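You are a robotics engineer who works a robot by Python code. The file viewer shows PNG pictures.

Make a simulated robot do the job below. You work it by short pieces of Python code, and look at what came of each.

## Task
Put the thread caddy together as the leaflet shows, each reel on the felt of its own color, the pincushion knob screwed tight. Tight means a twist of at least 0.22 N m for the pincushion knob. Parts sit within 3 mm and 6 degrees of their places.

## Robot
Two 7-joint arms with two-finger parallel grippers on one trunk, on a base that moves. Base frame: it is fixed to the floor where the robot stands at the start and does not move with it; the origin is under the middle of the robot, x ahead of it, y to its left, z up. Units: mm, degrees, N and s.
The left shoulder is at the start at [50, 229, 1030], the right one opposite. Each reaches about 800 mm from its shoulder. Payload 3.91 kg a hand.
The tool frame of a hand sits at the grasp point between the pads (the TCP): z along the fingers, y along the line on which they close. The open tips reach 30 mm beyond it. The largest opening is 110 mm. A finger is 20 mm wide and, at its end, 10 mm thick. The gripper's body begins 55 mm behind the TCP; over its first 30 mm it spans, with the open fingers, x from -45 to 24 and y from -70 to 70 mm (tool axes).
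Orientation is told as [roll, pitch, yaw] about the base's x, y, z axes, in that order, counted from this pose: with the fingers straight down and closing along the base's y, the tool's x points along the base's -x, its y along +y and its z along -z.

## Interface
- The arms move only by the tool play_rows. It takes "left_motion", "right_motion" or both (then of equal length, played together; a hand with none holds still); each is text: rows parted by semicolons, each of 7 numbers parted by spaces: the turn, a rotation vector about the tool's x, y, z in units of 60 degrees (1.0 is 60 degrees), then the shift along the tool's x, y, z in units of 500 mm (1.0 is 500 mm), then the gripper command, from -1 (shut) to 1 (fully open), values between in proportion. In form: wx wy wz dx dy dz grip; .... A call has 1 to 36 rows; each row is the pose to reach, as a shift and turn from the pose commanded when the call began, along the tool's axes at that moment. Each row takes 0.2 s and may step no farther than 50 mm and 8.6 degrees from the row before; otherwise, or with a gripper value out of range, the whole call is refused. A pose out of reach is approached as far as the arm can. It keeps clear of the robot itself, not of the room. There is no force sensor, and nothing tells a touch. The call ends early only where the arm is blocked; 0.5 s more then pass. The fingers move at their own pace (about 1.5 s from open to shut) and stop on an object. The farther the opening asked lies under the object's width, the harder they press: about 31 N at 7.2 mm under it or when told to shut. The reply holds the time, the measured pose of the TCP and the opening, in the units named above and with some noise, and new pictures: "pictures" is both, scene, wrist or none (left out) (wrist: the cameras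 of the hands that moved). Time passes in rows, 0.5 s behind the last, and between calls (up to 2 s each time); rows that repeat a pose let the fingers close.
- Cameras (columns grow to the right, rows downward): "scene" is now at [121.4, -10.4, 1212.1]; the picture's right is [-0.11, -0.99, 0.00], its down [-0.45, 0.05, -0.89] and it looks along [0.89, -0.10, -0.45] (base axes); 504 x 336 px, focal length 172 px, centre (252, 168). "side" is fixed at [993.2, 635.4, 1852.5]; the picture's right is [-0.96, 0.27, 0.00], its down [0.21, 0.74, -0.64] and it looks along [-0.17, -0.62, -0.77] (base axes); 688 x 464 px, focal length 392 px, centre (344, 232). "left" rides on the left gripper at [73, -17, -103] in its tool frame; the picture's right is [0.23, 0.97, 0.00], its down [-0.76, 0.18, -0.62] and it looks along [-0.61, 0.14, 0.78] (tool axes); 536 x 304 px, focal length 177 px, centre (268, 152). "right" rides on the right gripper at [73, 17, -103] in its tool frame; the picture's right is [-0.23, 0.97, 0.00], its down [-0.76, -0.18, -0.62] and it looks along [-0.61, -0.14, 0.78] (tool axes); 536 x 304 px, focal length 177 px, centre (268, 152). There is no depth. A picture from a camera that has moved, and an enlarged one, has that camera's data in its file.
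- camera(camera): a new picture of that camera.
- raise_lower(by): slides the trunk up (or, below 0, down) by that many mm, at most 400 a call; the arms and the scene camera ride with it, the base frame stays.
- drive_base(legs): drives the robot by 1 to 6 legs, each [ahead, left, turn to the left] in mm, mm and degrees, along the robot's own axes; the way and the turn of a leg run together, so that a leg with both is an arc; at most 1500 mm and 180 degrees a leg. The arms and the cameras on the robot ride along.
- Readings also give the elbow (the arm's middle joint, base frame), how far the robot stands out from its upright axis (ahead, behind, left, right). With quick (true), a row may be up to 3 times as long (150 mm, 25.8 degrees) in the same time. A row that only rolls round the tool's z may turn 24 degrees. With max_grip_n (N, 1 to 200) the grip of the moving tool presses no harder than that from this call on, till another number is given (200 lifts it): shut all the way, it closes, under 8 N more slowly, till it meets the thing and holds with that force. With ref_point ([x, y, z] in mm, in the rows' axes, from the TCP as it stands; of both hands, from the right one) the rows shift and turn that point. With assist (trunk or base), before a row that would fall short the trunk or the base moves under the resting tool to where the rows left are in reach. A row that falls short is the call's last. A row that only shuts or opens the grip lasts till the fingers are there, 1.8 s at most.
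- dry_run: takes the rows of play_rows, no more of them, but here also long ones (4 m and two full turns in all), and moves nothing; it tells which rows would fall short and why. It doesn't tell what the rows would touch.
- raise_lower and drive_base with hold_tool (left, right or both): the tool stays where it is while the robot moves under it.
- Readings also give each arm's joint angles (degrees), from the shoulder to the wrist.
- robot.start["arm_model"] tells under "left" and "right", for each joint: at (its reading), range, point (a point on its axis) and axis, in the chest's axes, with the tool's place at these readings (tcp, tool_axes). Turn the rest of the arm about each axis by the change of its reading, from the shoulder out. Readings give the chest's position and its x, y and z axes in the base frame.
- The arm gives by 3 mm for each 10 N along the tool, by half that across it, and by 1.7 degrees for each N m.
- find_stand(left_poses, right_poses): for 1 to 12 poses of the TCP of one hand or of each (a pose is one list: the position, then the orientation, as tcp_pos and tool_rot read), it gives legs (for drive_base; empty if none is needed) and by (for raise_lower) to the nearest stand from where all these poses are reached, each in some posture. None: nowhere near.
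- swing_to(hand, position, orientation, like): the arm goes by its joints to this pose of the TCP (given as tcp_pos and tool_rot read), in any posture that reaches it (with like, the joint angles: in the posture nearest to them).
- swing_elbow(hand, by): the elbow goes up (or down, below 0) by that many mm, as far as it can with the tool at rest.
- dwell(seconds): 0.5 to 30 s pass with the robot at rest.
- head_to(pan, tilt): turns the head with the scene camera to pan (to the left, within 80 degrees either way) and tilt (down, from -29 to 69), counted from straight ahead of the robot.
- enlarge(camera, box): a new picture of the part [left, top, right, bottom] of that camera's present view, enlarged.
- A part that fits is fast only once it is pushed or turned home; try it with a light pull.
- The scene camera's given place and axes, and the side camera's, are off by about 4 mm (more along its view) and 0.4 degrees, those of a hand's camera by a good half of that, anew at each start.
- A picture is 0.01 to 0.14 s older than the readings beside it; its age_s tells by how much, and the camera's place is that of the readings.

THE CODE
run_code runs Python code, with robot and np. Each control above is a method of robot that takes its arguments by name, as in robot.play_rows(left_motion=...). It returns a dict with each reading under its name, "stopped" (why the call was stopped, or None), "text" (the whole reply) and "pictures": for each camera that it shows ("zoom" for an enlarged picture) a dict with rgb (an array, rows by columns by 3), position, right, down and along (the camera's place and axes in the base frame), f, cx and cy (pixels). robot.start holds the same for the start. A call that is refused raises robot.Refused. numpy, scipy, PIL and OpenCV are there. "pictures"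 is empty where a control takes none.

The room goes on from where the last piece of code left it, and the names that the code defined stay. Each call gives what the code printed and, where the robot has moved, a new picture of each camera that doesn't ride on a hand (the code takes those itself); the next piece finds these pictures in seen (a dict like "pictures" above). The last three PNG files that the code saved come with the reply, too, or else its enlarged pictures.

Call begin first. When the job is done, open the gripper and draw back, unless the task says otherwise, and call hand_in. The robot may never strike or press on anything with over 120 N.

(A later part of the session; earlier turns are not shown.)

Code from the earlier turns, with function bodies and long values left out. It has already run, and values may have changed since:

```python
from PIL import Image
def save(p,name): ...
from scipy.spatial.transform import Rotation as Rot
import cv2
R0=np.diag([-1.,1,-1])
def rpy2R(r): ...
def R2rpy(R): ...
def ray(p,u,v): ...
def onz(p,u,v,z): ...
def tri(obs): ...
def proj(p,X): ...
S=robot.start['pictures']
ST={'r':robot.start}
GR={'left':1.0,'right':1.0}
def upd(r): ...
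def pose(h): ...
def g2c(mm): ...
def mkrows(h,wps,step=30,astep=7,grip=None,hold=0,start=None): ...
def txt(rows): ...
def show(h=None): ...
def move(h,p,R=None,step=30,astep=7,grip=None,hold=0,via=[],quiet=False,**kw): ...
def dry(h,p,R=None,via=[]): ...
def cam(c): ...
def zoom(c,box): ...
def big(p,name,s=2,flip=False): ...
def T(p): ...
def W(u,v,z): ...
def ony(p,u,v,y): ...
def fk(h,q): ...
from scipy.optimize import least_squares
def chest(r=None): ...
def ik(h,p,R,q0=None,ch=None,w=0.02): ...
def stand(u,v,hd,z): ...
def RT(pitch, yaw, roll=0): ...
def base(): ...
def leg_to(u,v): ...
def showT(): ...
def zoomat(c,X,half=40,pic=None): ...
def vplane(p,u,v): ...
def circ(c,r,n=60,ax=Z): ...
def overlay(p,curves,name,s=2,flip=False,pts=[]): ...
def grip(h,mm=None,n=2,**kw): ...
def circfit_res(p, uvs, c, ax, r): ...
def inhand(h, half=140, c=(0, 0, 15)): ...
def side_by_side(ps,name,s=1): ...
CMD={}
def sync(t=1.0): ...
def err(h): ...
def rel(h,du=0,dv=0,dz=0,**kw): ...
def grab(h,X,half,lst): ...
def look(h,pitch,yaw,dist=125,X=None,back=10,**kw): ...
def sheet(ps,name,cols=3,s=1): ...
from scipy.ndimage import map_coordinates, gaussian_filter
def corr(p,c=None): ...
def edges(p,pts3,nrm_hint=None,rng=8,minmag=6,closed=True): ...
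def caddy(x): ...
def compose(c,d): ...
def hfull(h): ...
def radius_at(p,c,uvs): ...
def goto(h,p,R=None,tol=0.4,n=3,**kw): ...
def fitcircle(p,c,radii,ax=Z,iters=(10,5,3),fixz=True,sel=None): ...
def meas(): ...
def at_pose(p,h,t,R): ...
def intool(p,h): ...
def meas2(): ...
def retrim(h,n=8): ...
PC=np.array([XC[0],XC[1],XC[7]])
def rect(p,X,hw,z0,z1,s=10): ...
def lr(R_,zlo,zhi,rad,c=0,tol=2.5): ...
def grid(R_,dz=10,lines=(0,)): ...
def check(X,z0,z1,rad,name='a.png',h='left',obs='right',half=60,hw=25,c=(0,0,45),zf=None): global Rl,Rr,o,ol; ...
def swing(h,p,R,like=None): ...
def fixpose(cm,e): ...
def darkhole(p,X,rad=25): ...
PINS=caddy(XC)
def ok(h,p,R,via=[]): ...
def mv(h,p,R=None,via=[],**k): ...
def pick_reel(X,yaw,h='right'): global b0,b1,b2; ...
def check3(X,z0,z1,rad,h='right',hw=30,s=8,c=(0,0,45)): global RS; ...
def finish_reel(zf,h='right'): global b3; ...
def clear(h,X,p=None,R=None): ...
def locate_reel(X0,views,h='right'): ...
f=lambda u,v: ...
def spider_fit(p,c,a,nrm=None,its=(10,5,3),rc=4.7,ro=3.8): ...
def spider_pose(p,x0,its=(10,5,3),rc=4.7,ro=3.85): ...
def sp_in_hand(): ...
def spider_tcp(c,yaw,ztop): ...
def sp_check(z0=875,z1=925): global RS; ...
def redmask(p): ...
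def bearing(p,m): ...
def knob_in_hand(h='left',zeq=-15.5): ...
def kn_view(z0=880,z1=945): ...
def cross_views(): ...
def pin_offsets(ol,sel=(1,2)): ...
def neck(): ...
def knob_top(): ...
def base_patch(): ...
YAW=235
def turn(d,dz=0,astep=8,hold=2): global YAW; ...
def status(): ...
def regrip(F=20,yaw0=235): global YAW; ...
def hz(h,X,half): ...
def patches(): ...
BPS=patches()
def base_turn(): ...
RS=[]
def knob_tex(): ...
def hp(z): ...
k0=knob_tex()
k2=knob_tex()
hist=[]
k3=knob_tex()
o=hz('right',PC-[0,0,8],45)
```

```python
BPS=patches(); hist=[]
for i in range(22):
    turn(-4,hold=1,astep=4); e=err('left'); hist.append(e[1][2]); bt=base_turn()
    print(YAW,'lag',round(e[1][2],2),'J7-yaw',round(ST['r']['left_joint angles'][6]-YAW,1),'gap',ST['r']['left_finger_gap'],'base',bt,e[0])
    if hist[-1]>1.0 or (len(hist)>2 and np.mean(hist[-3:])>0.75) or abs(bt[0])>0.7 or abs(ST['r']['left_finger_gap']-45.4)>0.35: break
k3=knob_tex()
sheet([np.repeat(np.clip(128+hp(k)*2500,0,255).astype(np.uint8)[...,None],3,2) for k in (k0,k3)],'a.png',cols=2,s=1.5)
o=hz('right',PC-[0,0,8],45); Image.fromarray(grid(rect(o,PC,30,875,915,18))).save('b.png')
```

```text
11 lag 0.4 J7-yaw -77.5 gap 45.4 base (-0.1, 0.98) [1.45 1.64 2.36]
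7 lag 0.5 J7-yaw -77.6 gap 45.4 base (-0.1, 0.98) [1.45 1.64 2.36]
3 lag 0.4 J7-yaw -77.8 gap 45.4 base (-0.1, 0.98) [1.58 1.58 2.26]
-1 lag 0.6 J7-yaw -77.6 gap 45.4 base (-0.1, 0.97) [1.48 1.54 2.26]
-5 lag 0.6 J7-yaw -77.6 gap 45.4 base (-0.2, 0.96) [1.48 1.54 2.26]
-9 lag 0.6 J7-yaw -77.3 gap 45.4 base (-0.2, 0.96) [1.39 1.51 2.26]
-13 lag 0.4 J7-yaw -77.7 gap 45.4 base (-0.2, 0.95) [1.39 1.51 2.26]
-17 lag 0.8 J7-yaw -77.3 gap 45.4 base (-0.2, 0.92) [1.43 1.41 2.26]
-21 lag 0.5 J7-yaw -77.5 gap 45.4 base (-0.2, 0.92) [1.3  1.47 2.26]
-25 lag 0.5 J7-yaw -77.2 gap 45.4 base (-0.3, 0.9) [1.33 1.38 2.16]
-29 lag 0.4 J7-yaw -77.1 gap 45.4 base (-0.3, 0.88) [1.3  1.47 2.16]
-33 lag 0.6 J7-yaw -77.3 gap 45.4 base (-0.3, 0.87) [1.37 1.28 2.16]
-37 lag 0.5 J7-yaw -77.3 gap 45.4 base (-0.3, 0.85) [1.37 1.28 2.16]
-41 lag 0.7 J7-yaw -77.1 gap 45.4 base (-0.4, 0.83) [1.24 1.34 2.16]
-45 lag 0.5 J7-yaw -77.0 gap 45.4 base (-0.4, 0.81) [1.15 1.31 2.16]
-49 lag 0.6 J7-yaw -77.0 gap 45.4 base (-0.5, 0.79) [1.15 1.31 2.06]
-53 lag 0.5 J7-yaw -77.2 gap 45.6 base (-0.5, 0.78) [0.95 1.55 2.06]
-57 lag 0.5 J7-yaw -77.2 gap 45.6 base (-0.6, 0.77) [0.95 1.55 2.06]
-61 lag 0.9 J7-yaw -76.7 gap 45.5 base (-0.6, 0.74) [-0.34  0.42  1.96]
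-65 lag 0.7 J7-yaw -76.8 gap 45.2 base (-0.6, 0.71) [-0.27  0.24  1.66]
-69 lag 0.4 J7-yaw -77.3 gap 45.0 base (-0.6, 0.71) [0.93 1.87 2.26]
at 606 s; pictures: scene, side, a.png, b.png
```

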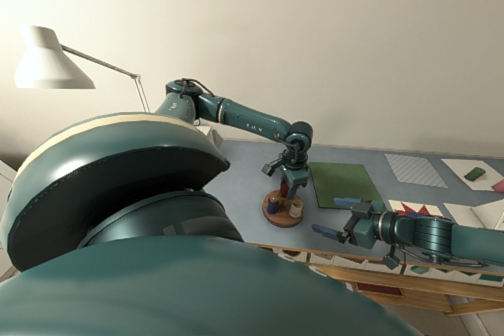

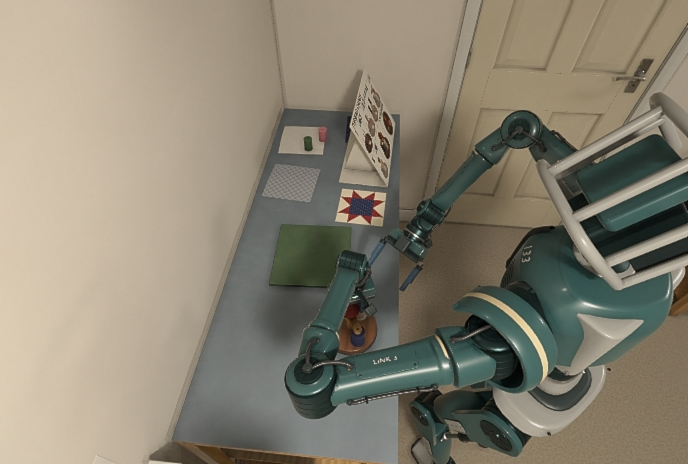

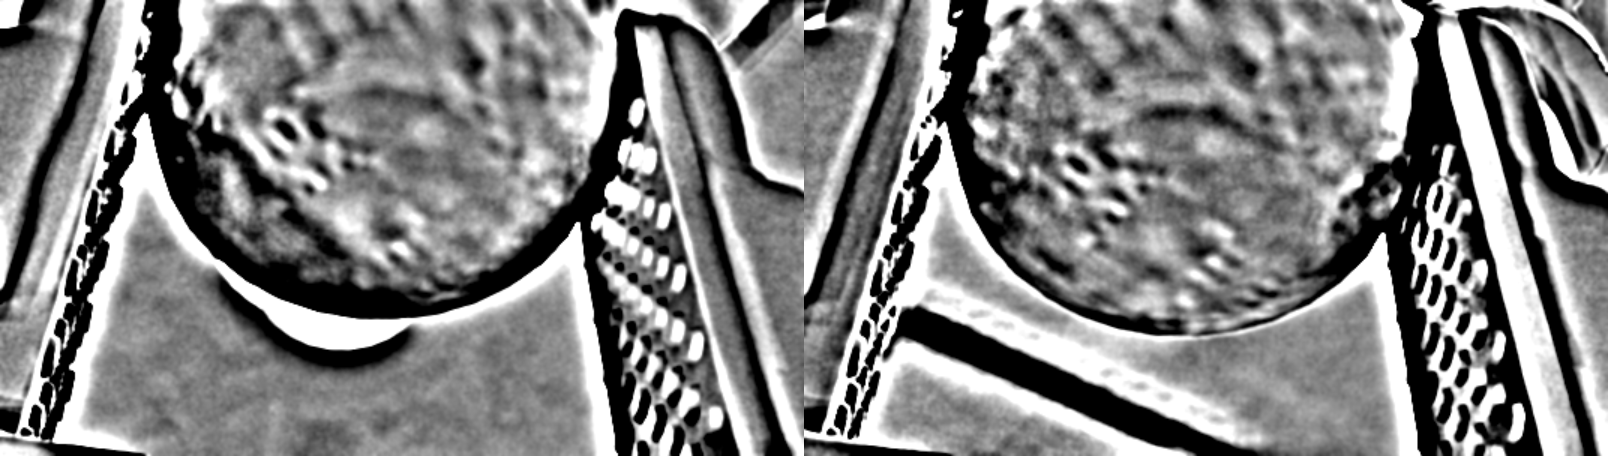

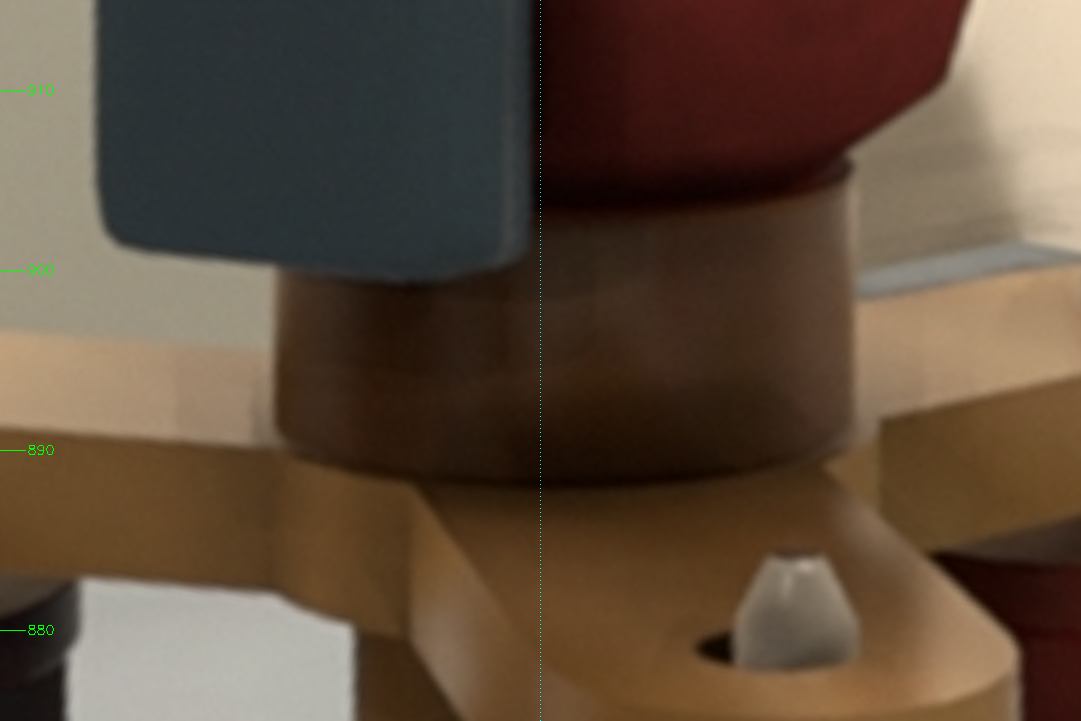

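```python
BOX=[[0,0,180,102],[0,90,180,192],[178,0,358,102],[356,0,536,102],[356,100,536,202]]
def snap(): return [at_pose(zoom('left',b),'left',*CMD['left']) for b in BOX]
def rel_rot(A,B,show=None):
    X=[];O=[];vis=[]
    for a,b in zip(A,B):
        ga,gb=[cv2.cvtColor(p['rgb'],cv2.COLOR_RGB2GRAY) for p in (a,b)]
        gb=np.clip(gb*(ga.mean()/gb.mean()),0,255).astype(np.uint8)
        pts=cv2.goodFeaturesToTrack(cv2.GaussianBlur(ga,(0,0),1.2),150,0.01,10,blockSize=7); im=a['rgb'].copy()
        if pts is not None:
            q,st,e=cv2.calcOpticalFlowPyrLK(ga,gb,pts,None,winSize=(21,21),maxLevel=3)
            bk,_,_=cv2.calcOpticalFlowPyrLK(gb,ga,q,None,winSize=(21,21),maxLevel=3)
            for p0,p1,p2,s_ in zip(pts[:,0],q[:,0],bk[:,0],st[:,0]):
                if not s_ or np.linalg.norm(p0-p2)>0.2 or np.linalg.norm(p1-p0)<0.25: continue
                o_,d=ray(a,p0[0]+.5,p0[1]+.5)
                if d[2]>-0.1: continue
                P_=onz(a,p0[0]+.5,p0[1]+.5,802); t=T(P_)
                if not(590<t[0]<1140 and -660<t[1]<760) or np.linalg.norm((P_-PC)[:2])<150: continue
                X.append(P_);O.append((a,p1+.5)); cv2.circle(im,(int(p0[0]),int(p0[1])),3,(0,255,0),1)
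        vis.append(im)
    X=np.array(X);c=CMD['left'][0]
    def f(x):
        Xl=Rot.from_rotvec(np.radians(x[3:])).inv().apply(X-c-x[:3])+c
        return np.concatenate([proj(o[0],p)-o[1] for p,o in zip(Xl,O)])
    s=least_squares(f,np.zeros(6),loss='cauchy',f_scale=0.3)
    if show: sheet(vis,show,cols=3)
    print('n',len(X),'shift',T(s.x[:3]),'rot',np.round(T(s.x[3:]),3),'res',round(float(np.median(np.abs(s.fun))),2)); return s.x
A=snap(); r0=err('left'); j0=ST['r']['left_joint angles'][6]
grip('left',60,n=3)
B=snap(); print(r0,err('left'),j0,ST['r']['left_joint angles'][6])
rel_rot(A,B,'a.png')
```

```text
left gap 60.3 T [730.44 429.9  934.3 ] [  0.   -0.3 -68.7]
(array([0.93, 1.87, 2.26]), array([0.32, 0.02, 0.4 ])) (array([-0.05, -0.33,  0.56]), array([-0.28, -0.11,  0.3 ])) -146.3 -146.4
n 9 shift [ 2.46 -5.77 -5.47] rot [ 0.07 -0.41  0.55] res 0.14
at 607 s; pictures: scene, side, a.png
```

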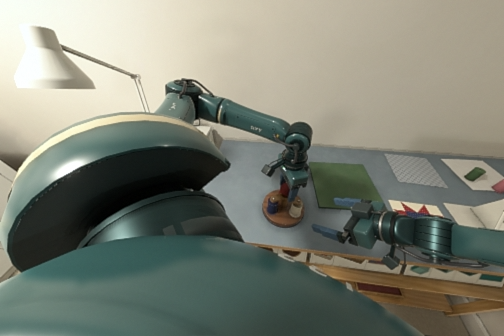

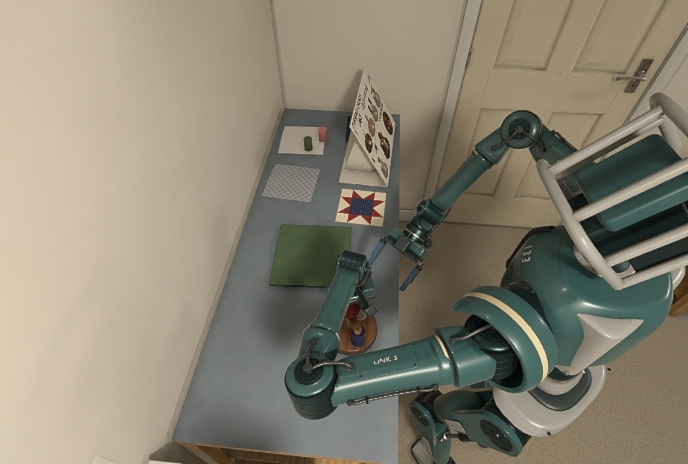

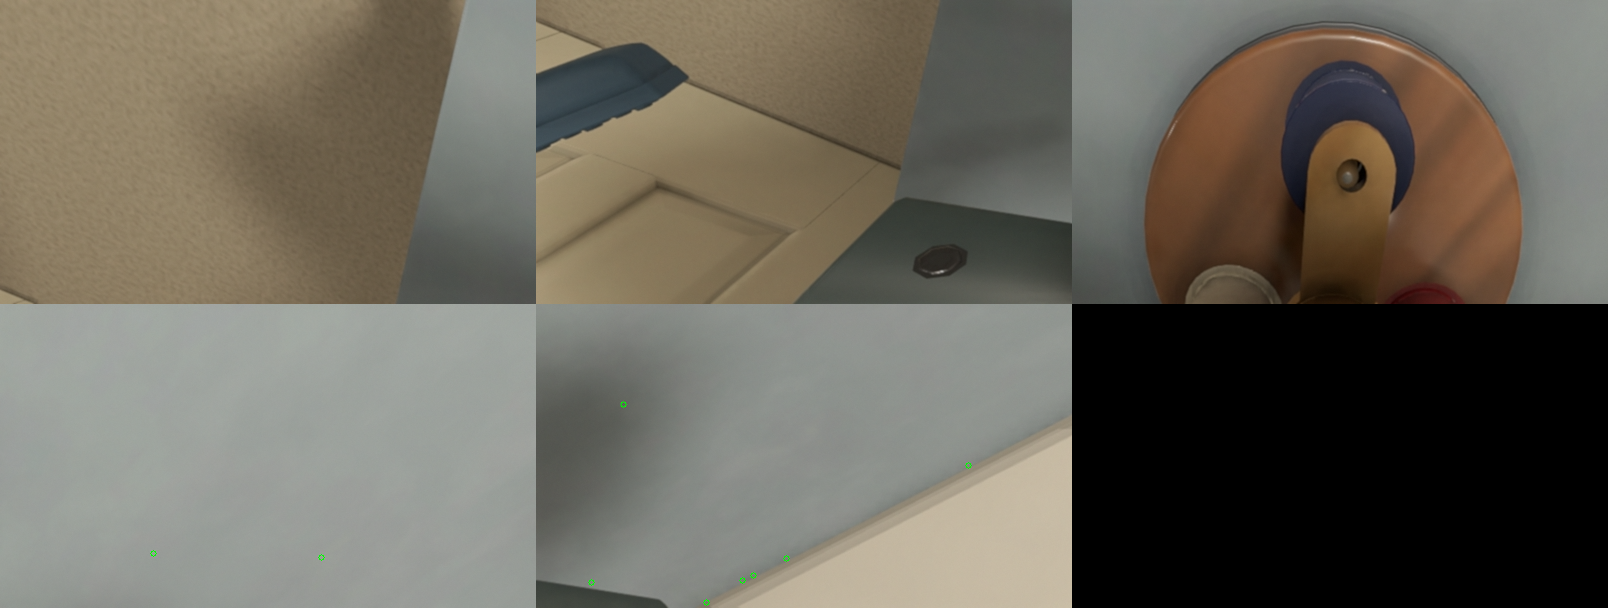

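```python
def line_plane(pics,u0,vr,rng=14,name=None):
    """normal of the plane through the camera and the table edge at u=u0"""
    vs=np.linspace(vr[0],vr[1],500); L=np.array([W(u0,v,800) for v in vs]); D=[]
    for p in pics:
        if np.any((L-p['position'])@p['along']<5): Lp=L[(L-p['position'])@p['along']>5]
        else: Lp=L
        for i,uv,n in edges(p,Lp,rng=rng,minmag=5): D.append(ray(p,*uv)[1])
    D=np.array(D); w=np.ones(len(D),bool); best=None; rs=np.random.RandomState(0)
    for k in range(400):
        i,j=rs.choice(len(D),2,replace=False); n=np.cross(D[i],D[j])
        if np.linalg.norm(n)<0.1: continue
        n/=np.linalg.norm(n); m=np.abs(D@n)<0.0006
        if best is None or m.sum()>best.sum(): best=m
    for k in range(3):
        n=np.linalg.svd(D[best])[2][-1]; best=np.abs(D@n)<0.0007
    return n,int(best.sum()),float(np.degrees(np.arccos((D[best]@D[best].T).min()))),D[best]
def heading(pics,vr=(0,760),verbose=True):
    n1,k1,s1,D1=line_plane(pics,592,vr); n2,k2,s2,D2=line_plane(pics,1138,vr)
    d=T(np.cross(n1,n2)); d/=np.linalg.norm(d)*np.sign(d[1])
    az=np.degrees(np.arctan2(d[0],d[1]))   # + : hand is turned anticlockwise of the command
    if verbose: print('heading lag',round(az,3),'elev',round(np.degrees(d[2]),2),'pts',k1,k2,'span',round(s1),round(s2),'u',T(pics[0]['position']+D1[0]*(800-pics[0]['position'][2])/D1[0][2])[0].round(1),T(pics[0]['position']+D2[0]*(800-pics[0]['position'][2])/D2[0][2])[0].round(1))
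    return az
heading(A);heading(B);heading(snap())
big(cam('left'),'a.png',2)
```

```text
heading lag 0.503 elev -0.59 pts 173 123 span 38 21 u 589.4 1150.1
heading lag 0.255 elev -0.07 pts 171 114 span 37 20 u 589.8 1151.8
heading lag 0.252 elev -0.07 pts 170 114 span 37 20 u 589.8 1151.5
at 607 s; pictures: a.png
```

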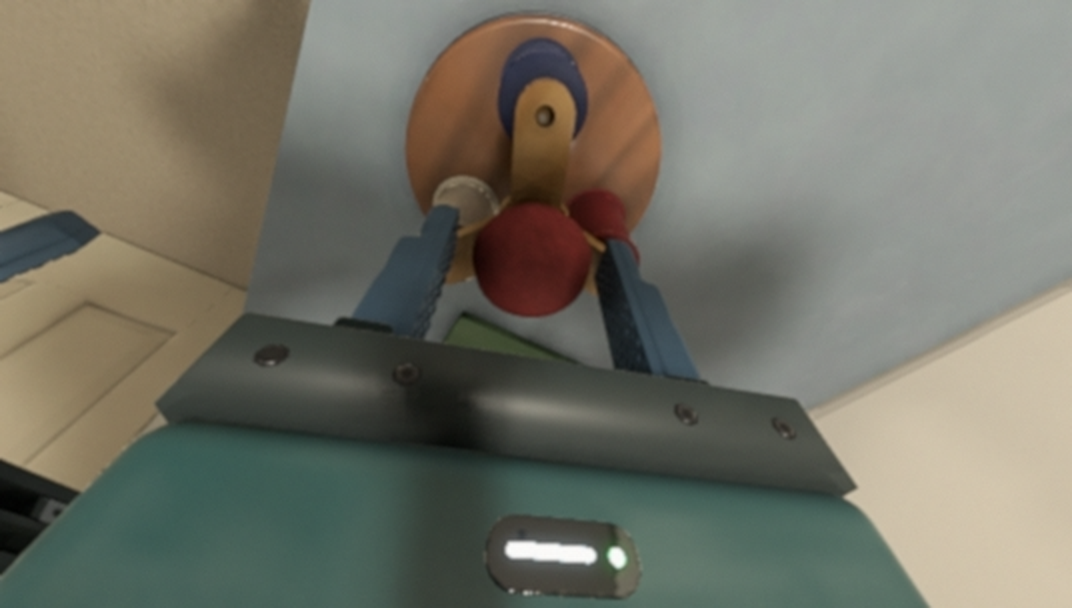

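```python
BOX=[[0,0,180,102],[0,90,180,192],[150,0,330,102],[356,0,536,102],[356,100,536,202],[150,90,330,192]]
def hd():
    try: return heading(snap(),vr=(-100,760),verbose=False)
    except Exception as ex: return np.nan
turn(0-YAW,astep=12); 
BASE={}
for y in range(-6,-83,-4):
    turn(y-YAW,hold=1,astep=6); BASE[y]=(hd(),err('left')[1][2],ST['r']['left_joint angles'][6]-y); print(y,np.round(BASE[y],2))
Image.new('RGB',(8,8)).save('a.png')
```

```text
-6 [  nan   0.2 -78. ]
-10 [  nan  -0.1 -78.2]
-14 [  nan   0.2 -77.9]
-18 [  nan   0.  -78.1]
-22 [  nan   0.1 -77.9]
-26 [  nan   0.1 -78.1]
-30 [  nan  -0.  -78.1]
-34 [  nan   0.1 -78. ]
-38 [  nan  -0.  -78.3]
-42 [  0.13  -0.   -78.2 ]
-46 [  0.13  -0.1  -78.2 ]
-50 [  0.07  -0.1  -78.3 ]
-54 [  0.1  -0.  -78. ]
-58 [ -0.21  -0.1  -78.1 ]
-62 [  0.11   0.2  -77.9 ]
-66 [  0.07  -0.1  -78.1 ]
-70 [  0.02   0.   -78.  ]
-74 [ -0.07  -0.1  -78.1 ]
-78 [ -0.06  -0.   -77.8 ]
-82 [  0.07   0.1  -77.6 ]
at 620 s; pictures: scene, side, a.png
```

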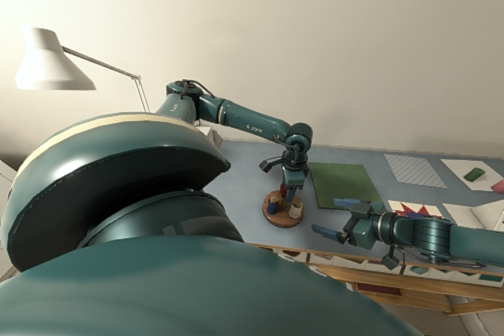

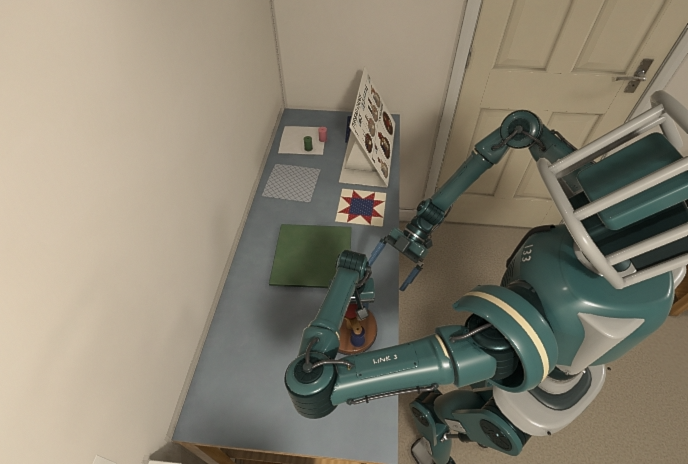

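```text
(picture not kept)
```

```python
turn(0-YAW,astep=12); turn(-6,hold=1)
grip('left',None,n=3,max_grip_n=200)
rel('left',dz=-2.5,step=1,quiet=True)
g0=ST['r']['left_finger_gap']; k0=knob_tex(); BPS=patches(); hist=[]
for i in range(19):
    turn(-4,hold=1,astep=4); e=err('left'); hist.append(e[1][2]); bt=base_turn(); v=hd() if YAW<=-42 else np.nan
    print(YAW,'lag',round(e[1][2],2),'vis',round(v,2),'J7 lag',round(ST['r']['left_joint angles'][6]-YAW-BASE[YAW][2],1),'gap',ST['r']['left_finger_gap'],'base',bt,e[0])
    if (len(hist)>2 and np.mean(hist[-3:])>0.9) or v>1.0 or abs(bt[0])>1.0 or abs(ST['r']['left_finger_gap']-g0)>0.8: break
k3=knob_tex()
sheet([np.repeat(np.clip(128+hp(k)*2500,0,255).astype(np.uint8)[...,None],3,2) for k in (k0,k3)],'a.png',cols=2,s=1.5)
o=hz('right',PC-[0,0,8],45); Image.fromarray(grid(rect(o,PC,30,875,915,18))).save('b.png')
```

```text
left gap 43.2 T [731.34 431.21 935.1 ] [ 0.1  0.  -6.1]
-10 lag 0.8 vis nan J7 lag 0.8 gap 43.2 base (-0.1, 0.97) [0.78 0.85 3.86]
-14 lag 1.0 vis nan J7 lag 0.7 gap 43.2 base (-0.2, 0.96) [0.88 0.88 3.86]
-18 lag 1.2 vis nan J7 lag 1.0 gap 43.2 base (-0.2, 0.95) [0.88 0.88 3.76]
at 626 s; pictures: scene, side, a.png, b.png
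```

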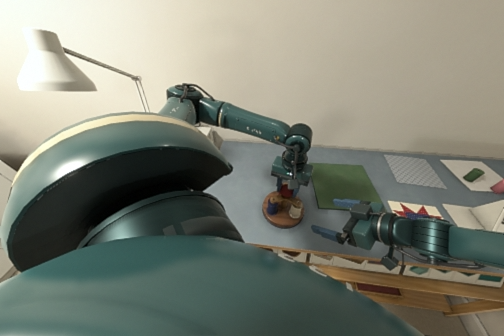

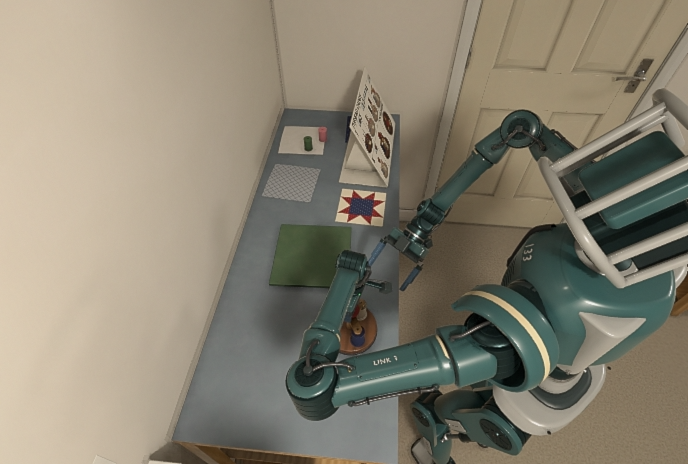

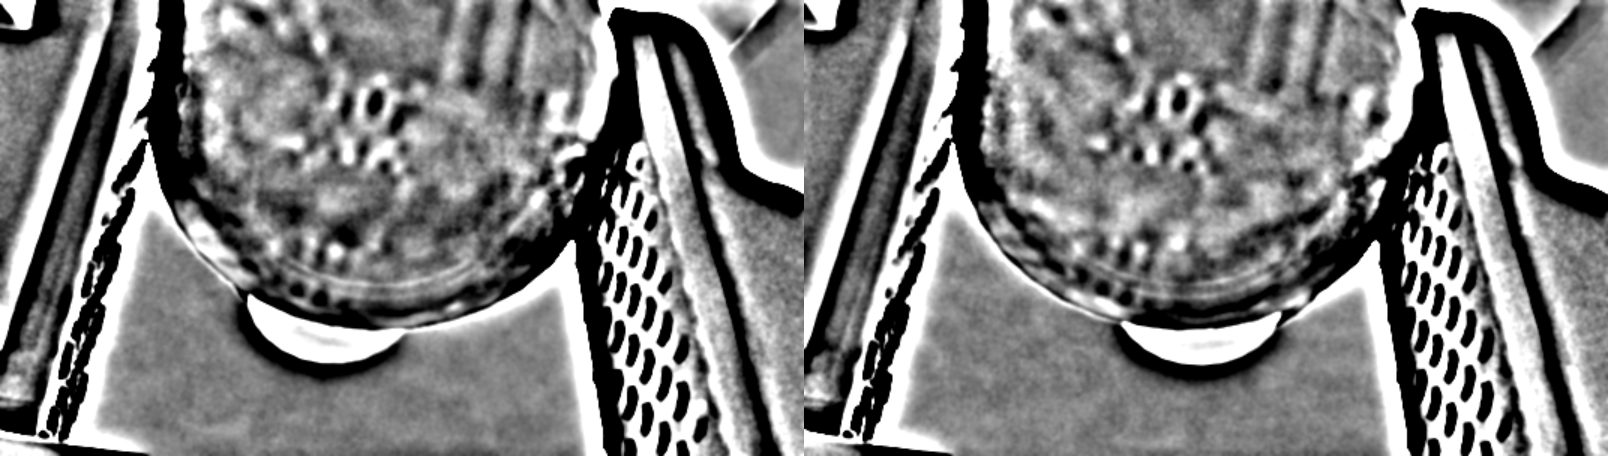

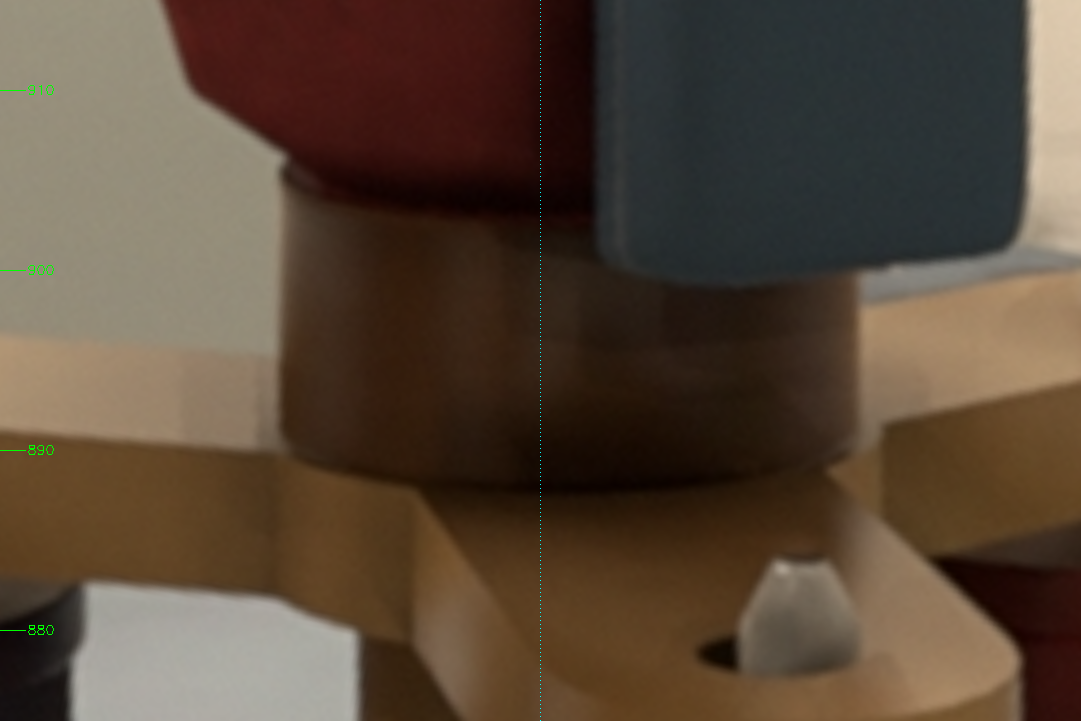

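```python
rel('left',dz=2.5,step=1.3,quiet=True); print(err('left'))
grip('left',62,n=3); print('released',err('left'))
rel('left',dz=70,step=10)
big(hz('right',W(731,432,875),85),'a.png',2,flip=True)
GR['left']=1.0
mv('left',W(775,440,1040),RT(0,0))
big(inhand('left',75,(45,0,160)),'b.png',2,flip=True)
```

```text
(array([0.88, 0.88, 1.26]), array([ 0.07, -0.13,  0.9 ]))
left gap 62.1 T [731.84 431.29 934.5 ] [  0.1   0.  -18.1]
released (array([1.35, 1.06, 0.76]), array([ 0.1 , -0.03, -0.1 ]))
left T [ 730.36  430.41 1005.5 ] err [-0.14  0.18  1.76] [ 0.   0.  -0.1] gap 62.1 elb [ 772.5   726.68 1196.2 ] J [78.3, 68.6, -81.8, 122.6, -95.0, 90.1, -96.0]
left T [ 776.32  438.67 1040.5 ] err [ 1.32 -1.33  0.5 ] [-0.1  0.1  0.1] gap 110.1 elb [ 768.6   738.36 1208.2 ] J [81.6, 71.1, -78.2, 115.7, -90.7, 94.6, -87.3]
at 631 s; pictures: scene, side, a.png, b.png
```

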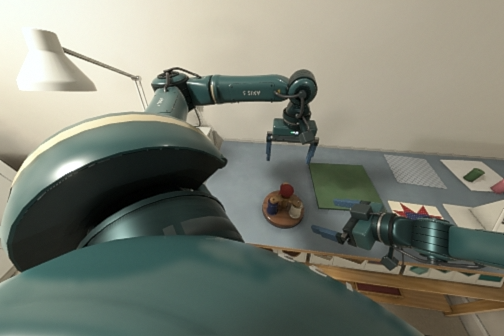

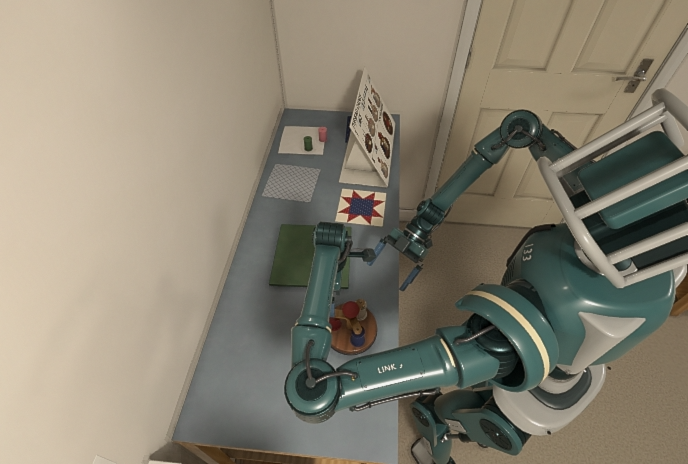

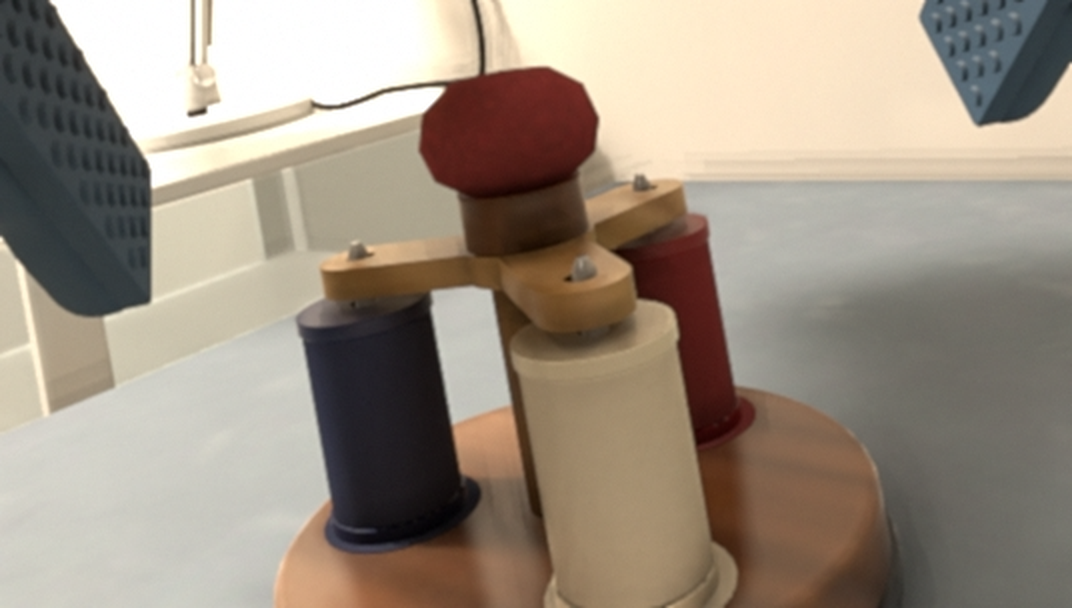

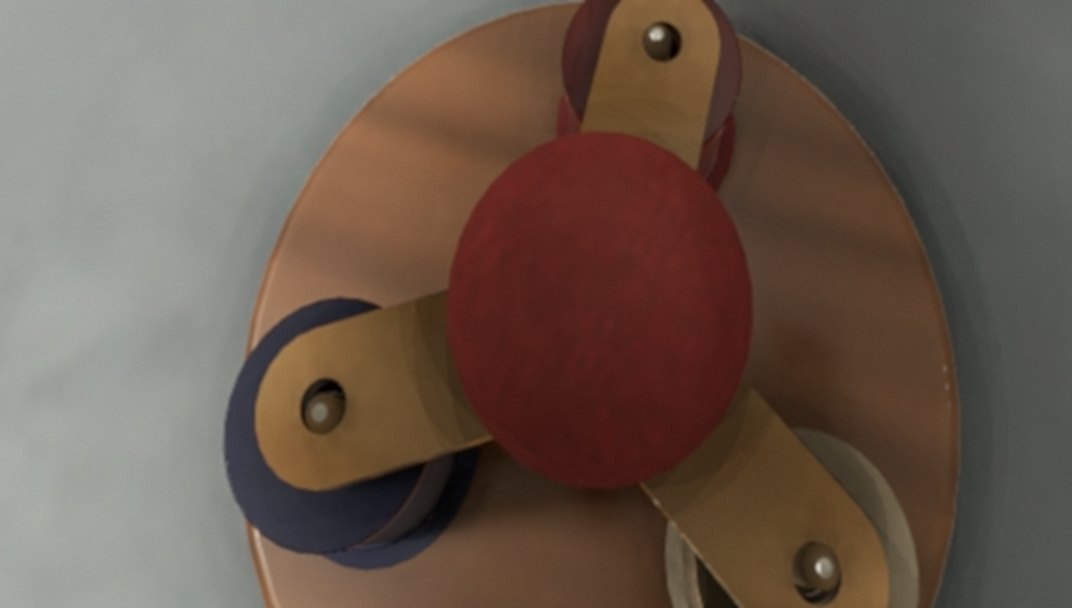

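```python
mv('right',W(500,200,1040),RT(-30,10),via=[(W(560,250,1000),RT(-45,35))],grip=1.0)
mv('left',W(680,400,1120),RT(0,-30))
r=upd(robot.drive_base(legs=[leg_to(60,450)])); showT()
now=cam('side')
a=S['side']['rgb'][50:464,160:420]; b=now['rgb'][50:464,160:420]
d=np.clip(np.abs(a.astype(int)-b.astype(int))*3,0,255).astype(np.uint8)
Image.fromarray(cv2.resize(np.hstack([a,b,d]),None,fx=2,fy=2,interpolation=cv2.INTER_CUBIC)).save('a.png')
big(zoom('side',[295,285,405,360]),'b.png',1.5)
```

```text
right T [ 501.73  199.57 1039.8 ] err [ 1.73 -0.43 -0.2 ] [-0.27  0.05  0.15] gap 109.3 elb [ 202.72   91.77 1406.4 ] J [132.6, 22.6, -140.1, 126.2, -96.1, 20.0, -137.5]
left T [ 678.14  398.91 1121.7 ] err [-1.86 -1.09  1.7 ] [ 0.21 -0.24  0.1 ] gap 110.1 elb [ 787.4   669.98 1235.7 ] J [93.1, 57.7, -74.8, 123.2, -78.6, 104.2, -94.4]
baseT [ 60.08 448.14   0.  ] -48.3 chest z 1220.8 stands [461.0, 295.0, 544.0, 406.0]
left tcpT [ 466.38  322.75 1121.1 ] rot [  0.3   0.  -29.9] elbowT [ 575.3   595.29 1233.8 ] J [93.1, 57.7, -74.8, 123.2, -78.6, 104.2, -94.4] gap 110.1
right tcpT [ 289.3   124.34 1039.8 ] rot [ -0.2 -30.   10.1] elbowT [  -9.46   19.83 1407.5 ] J [132.6, 22.7, -140.1, 126.2, -96.1, 20.0, -137.5] gap 109.3
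at 638 s; pictures: scene, side, a.png, b.png
```

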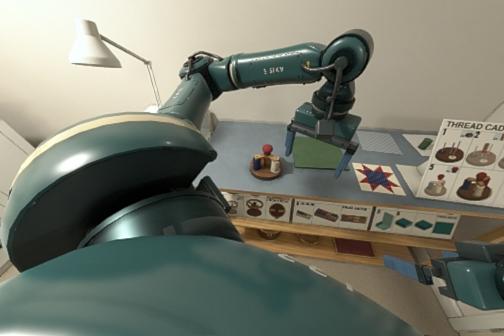

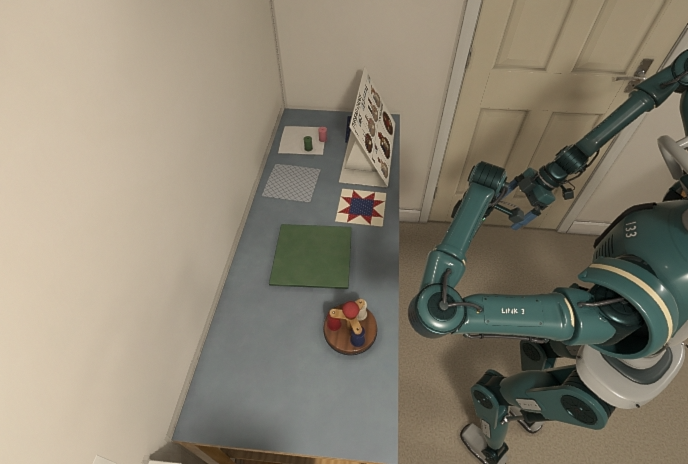

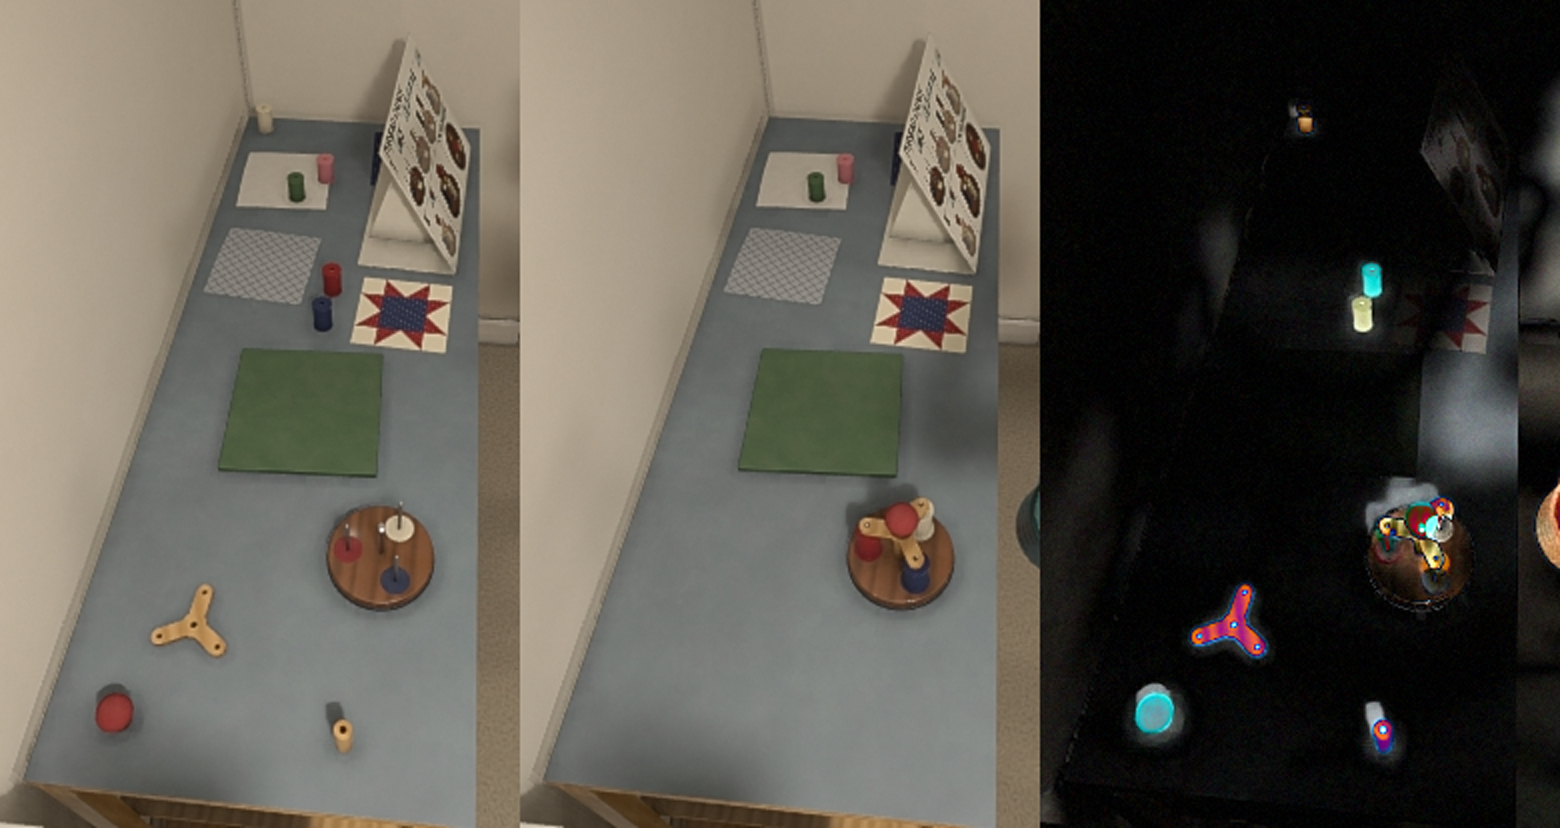

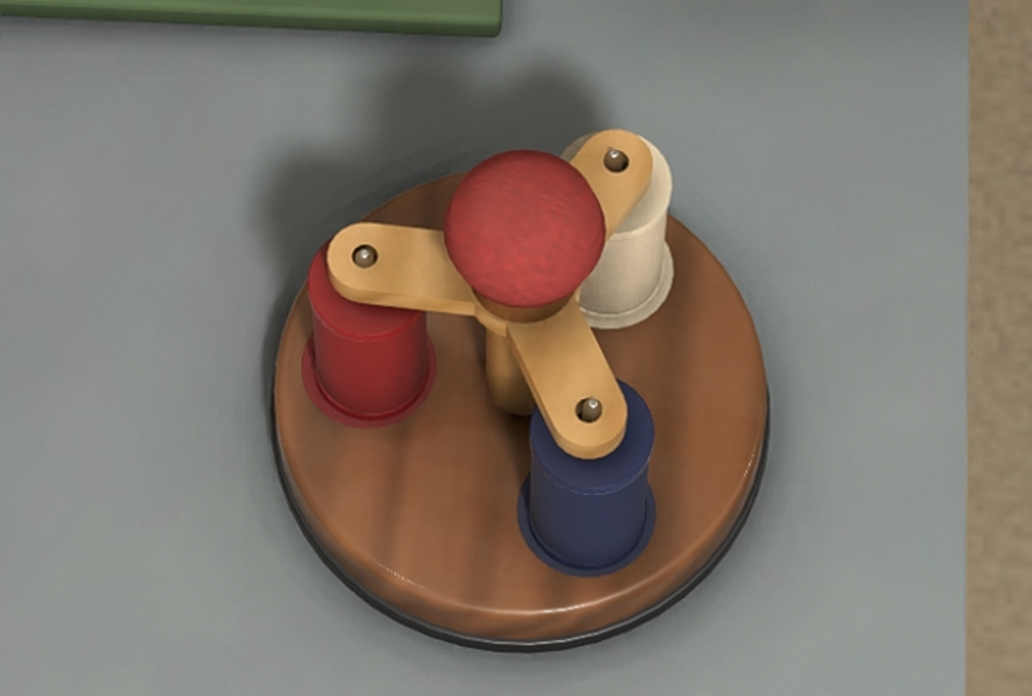

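Request:
hand_in()

```text
Handed in.
```

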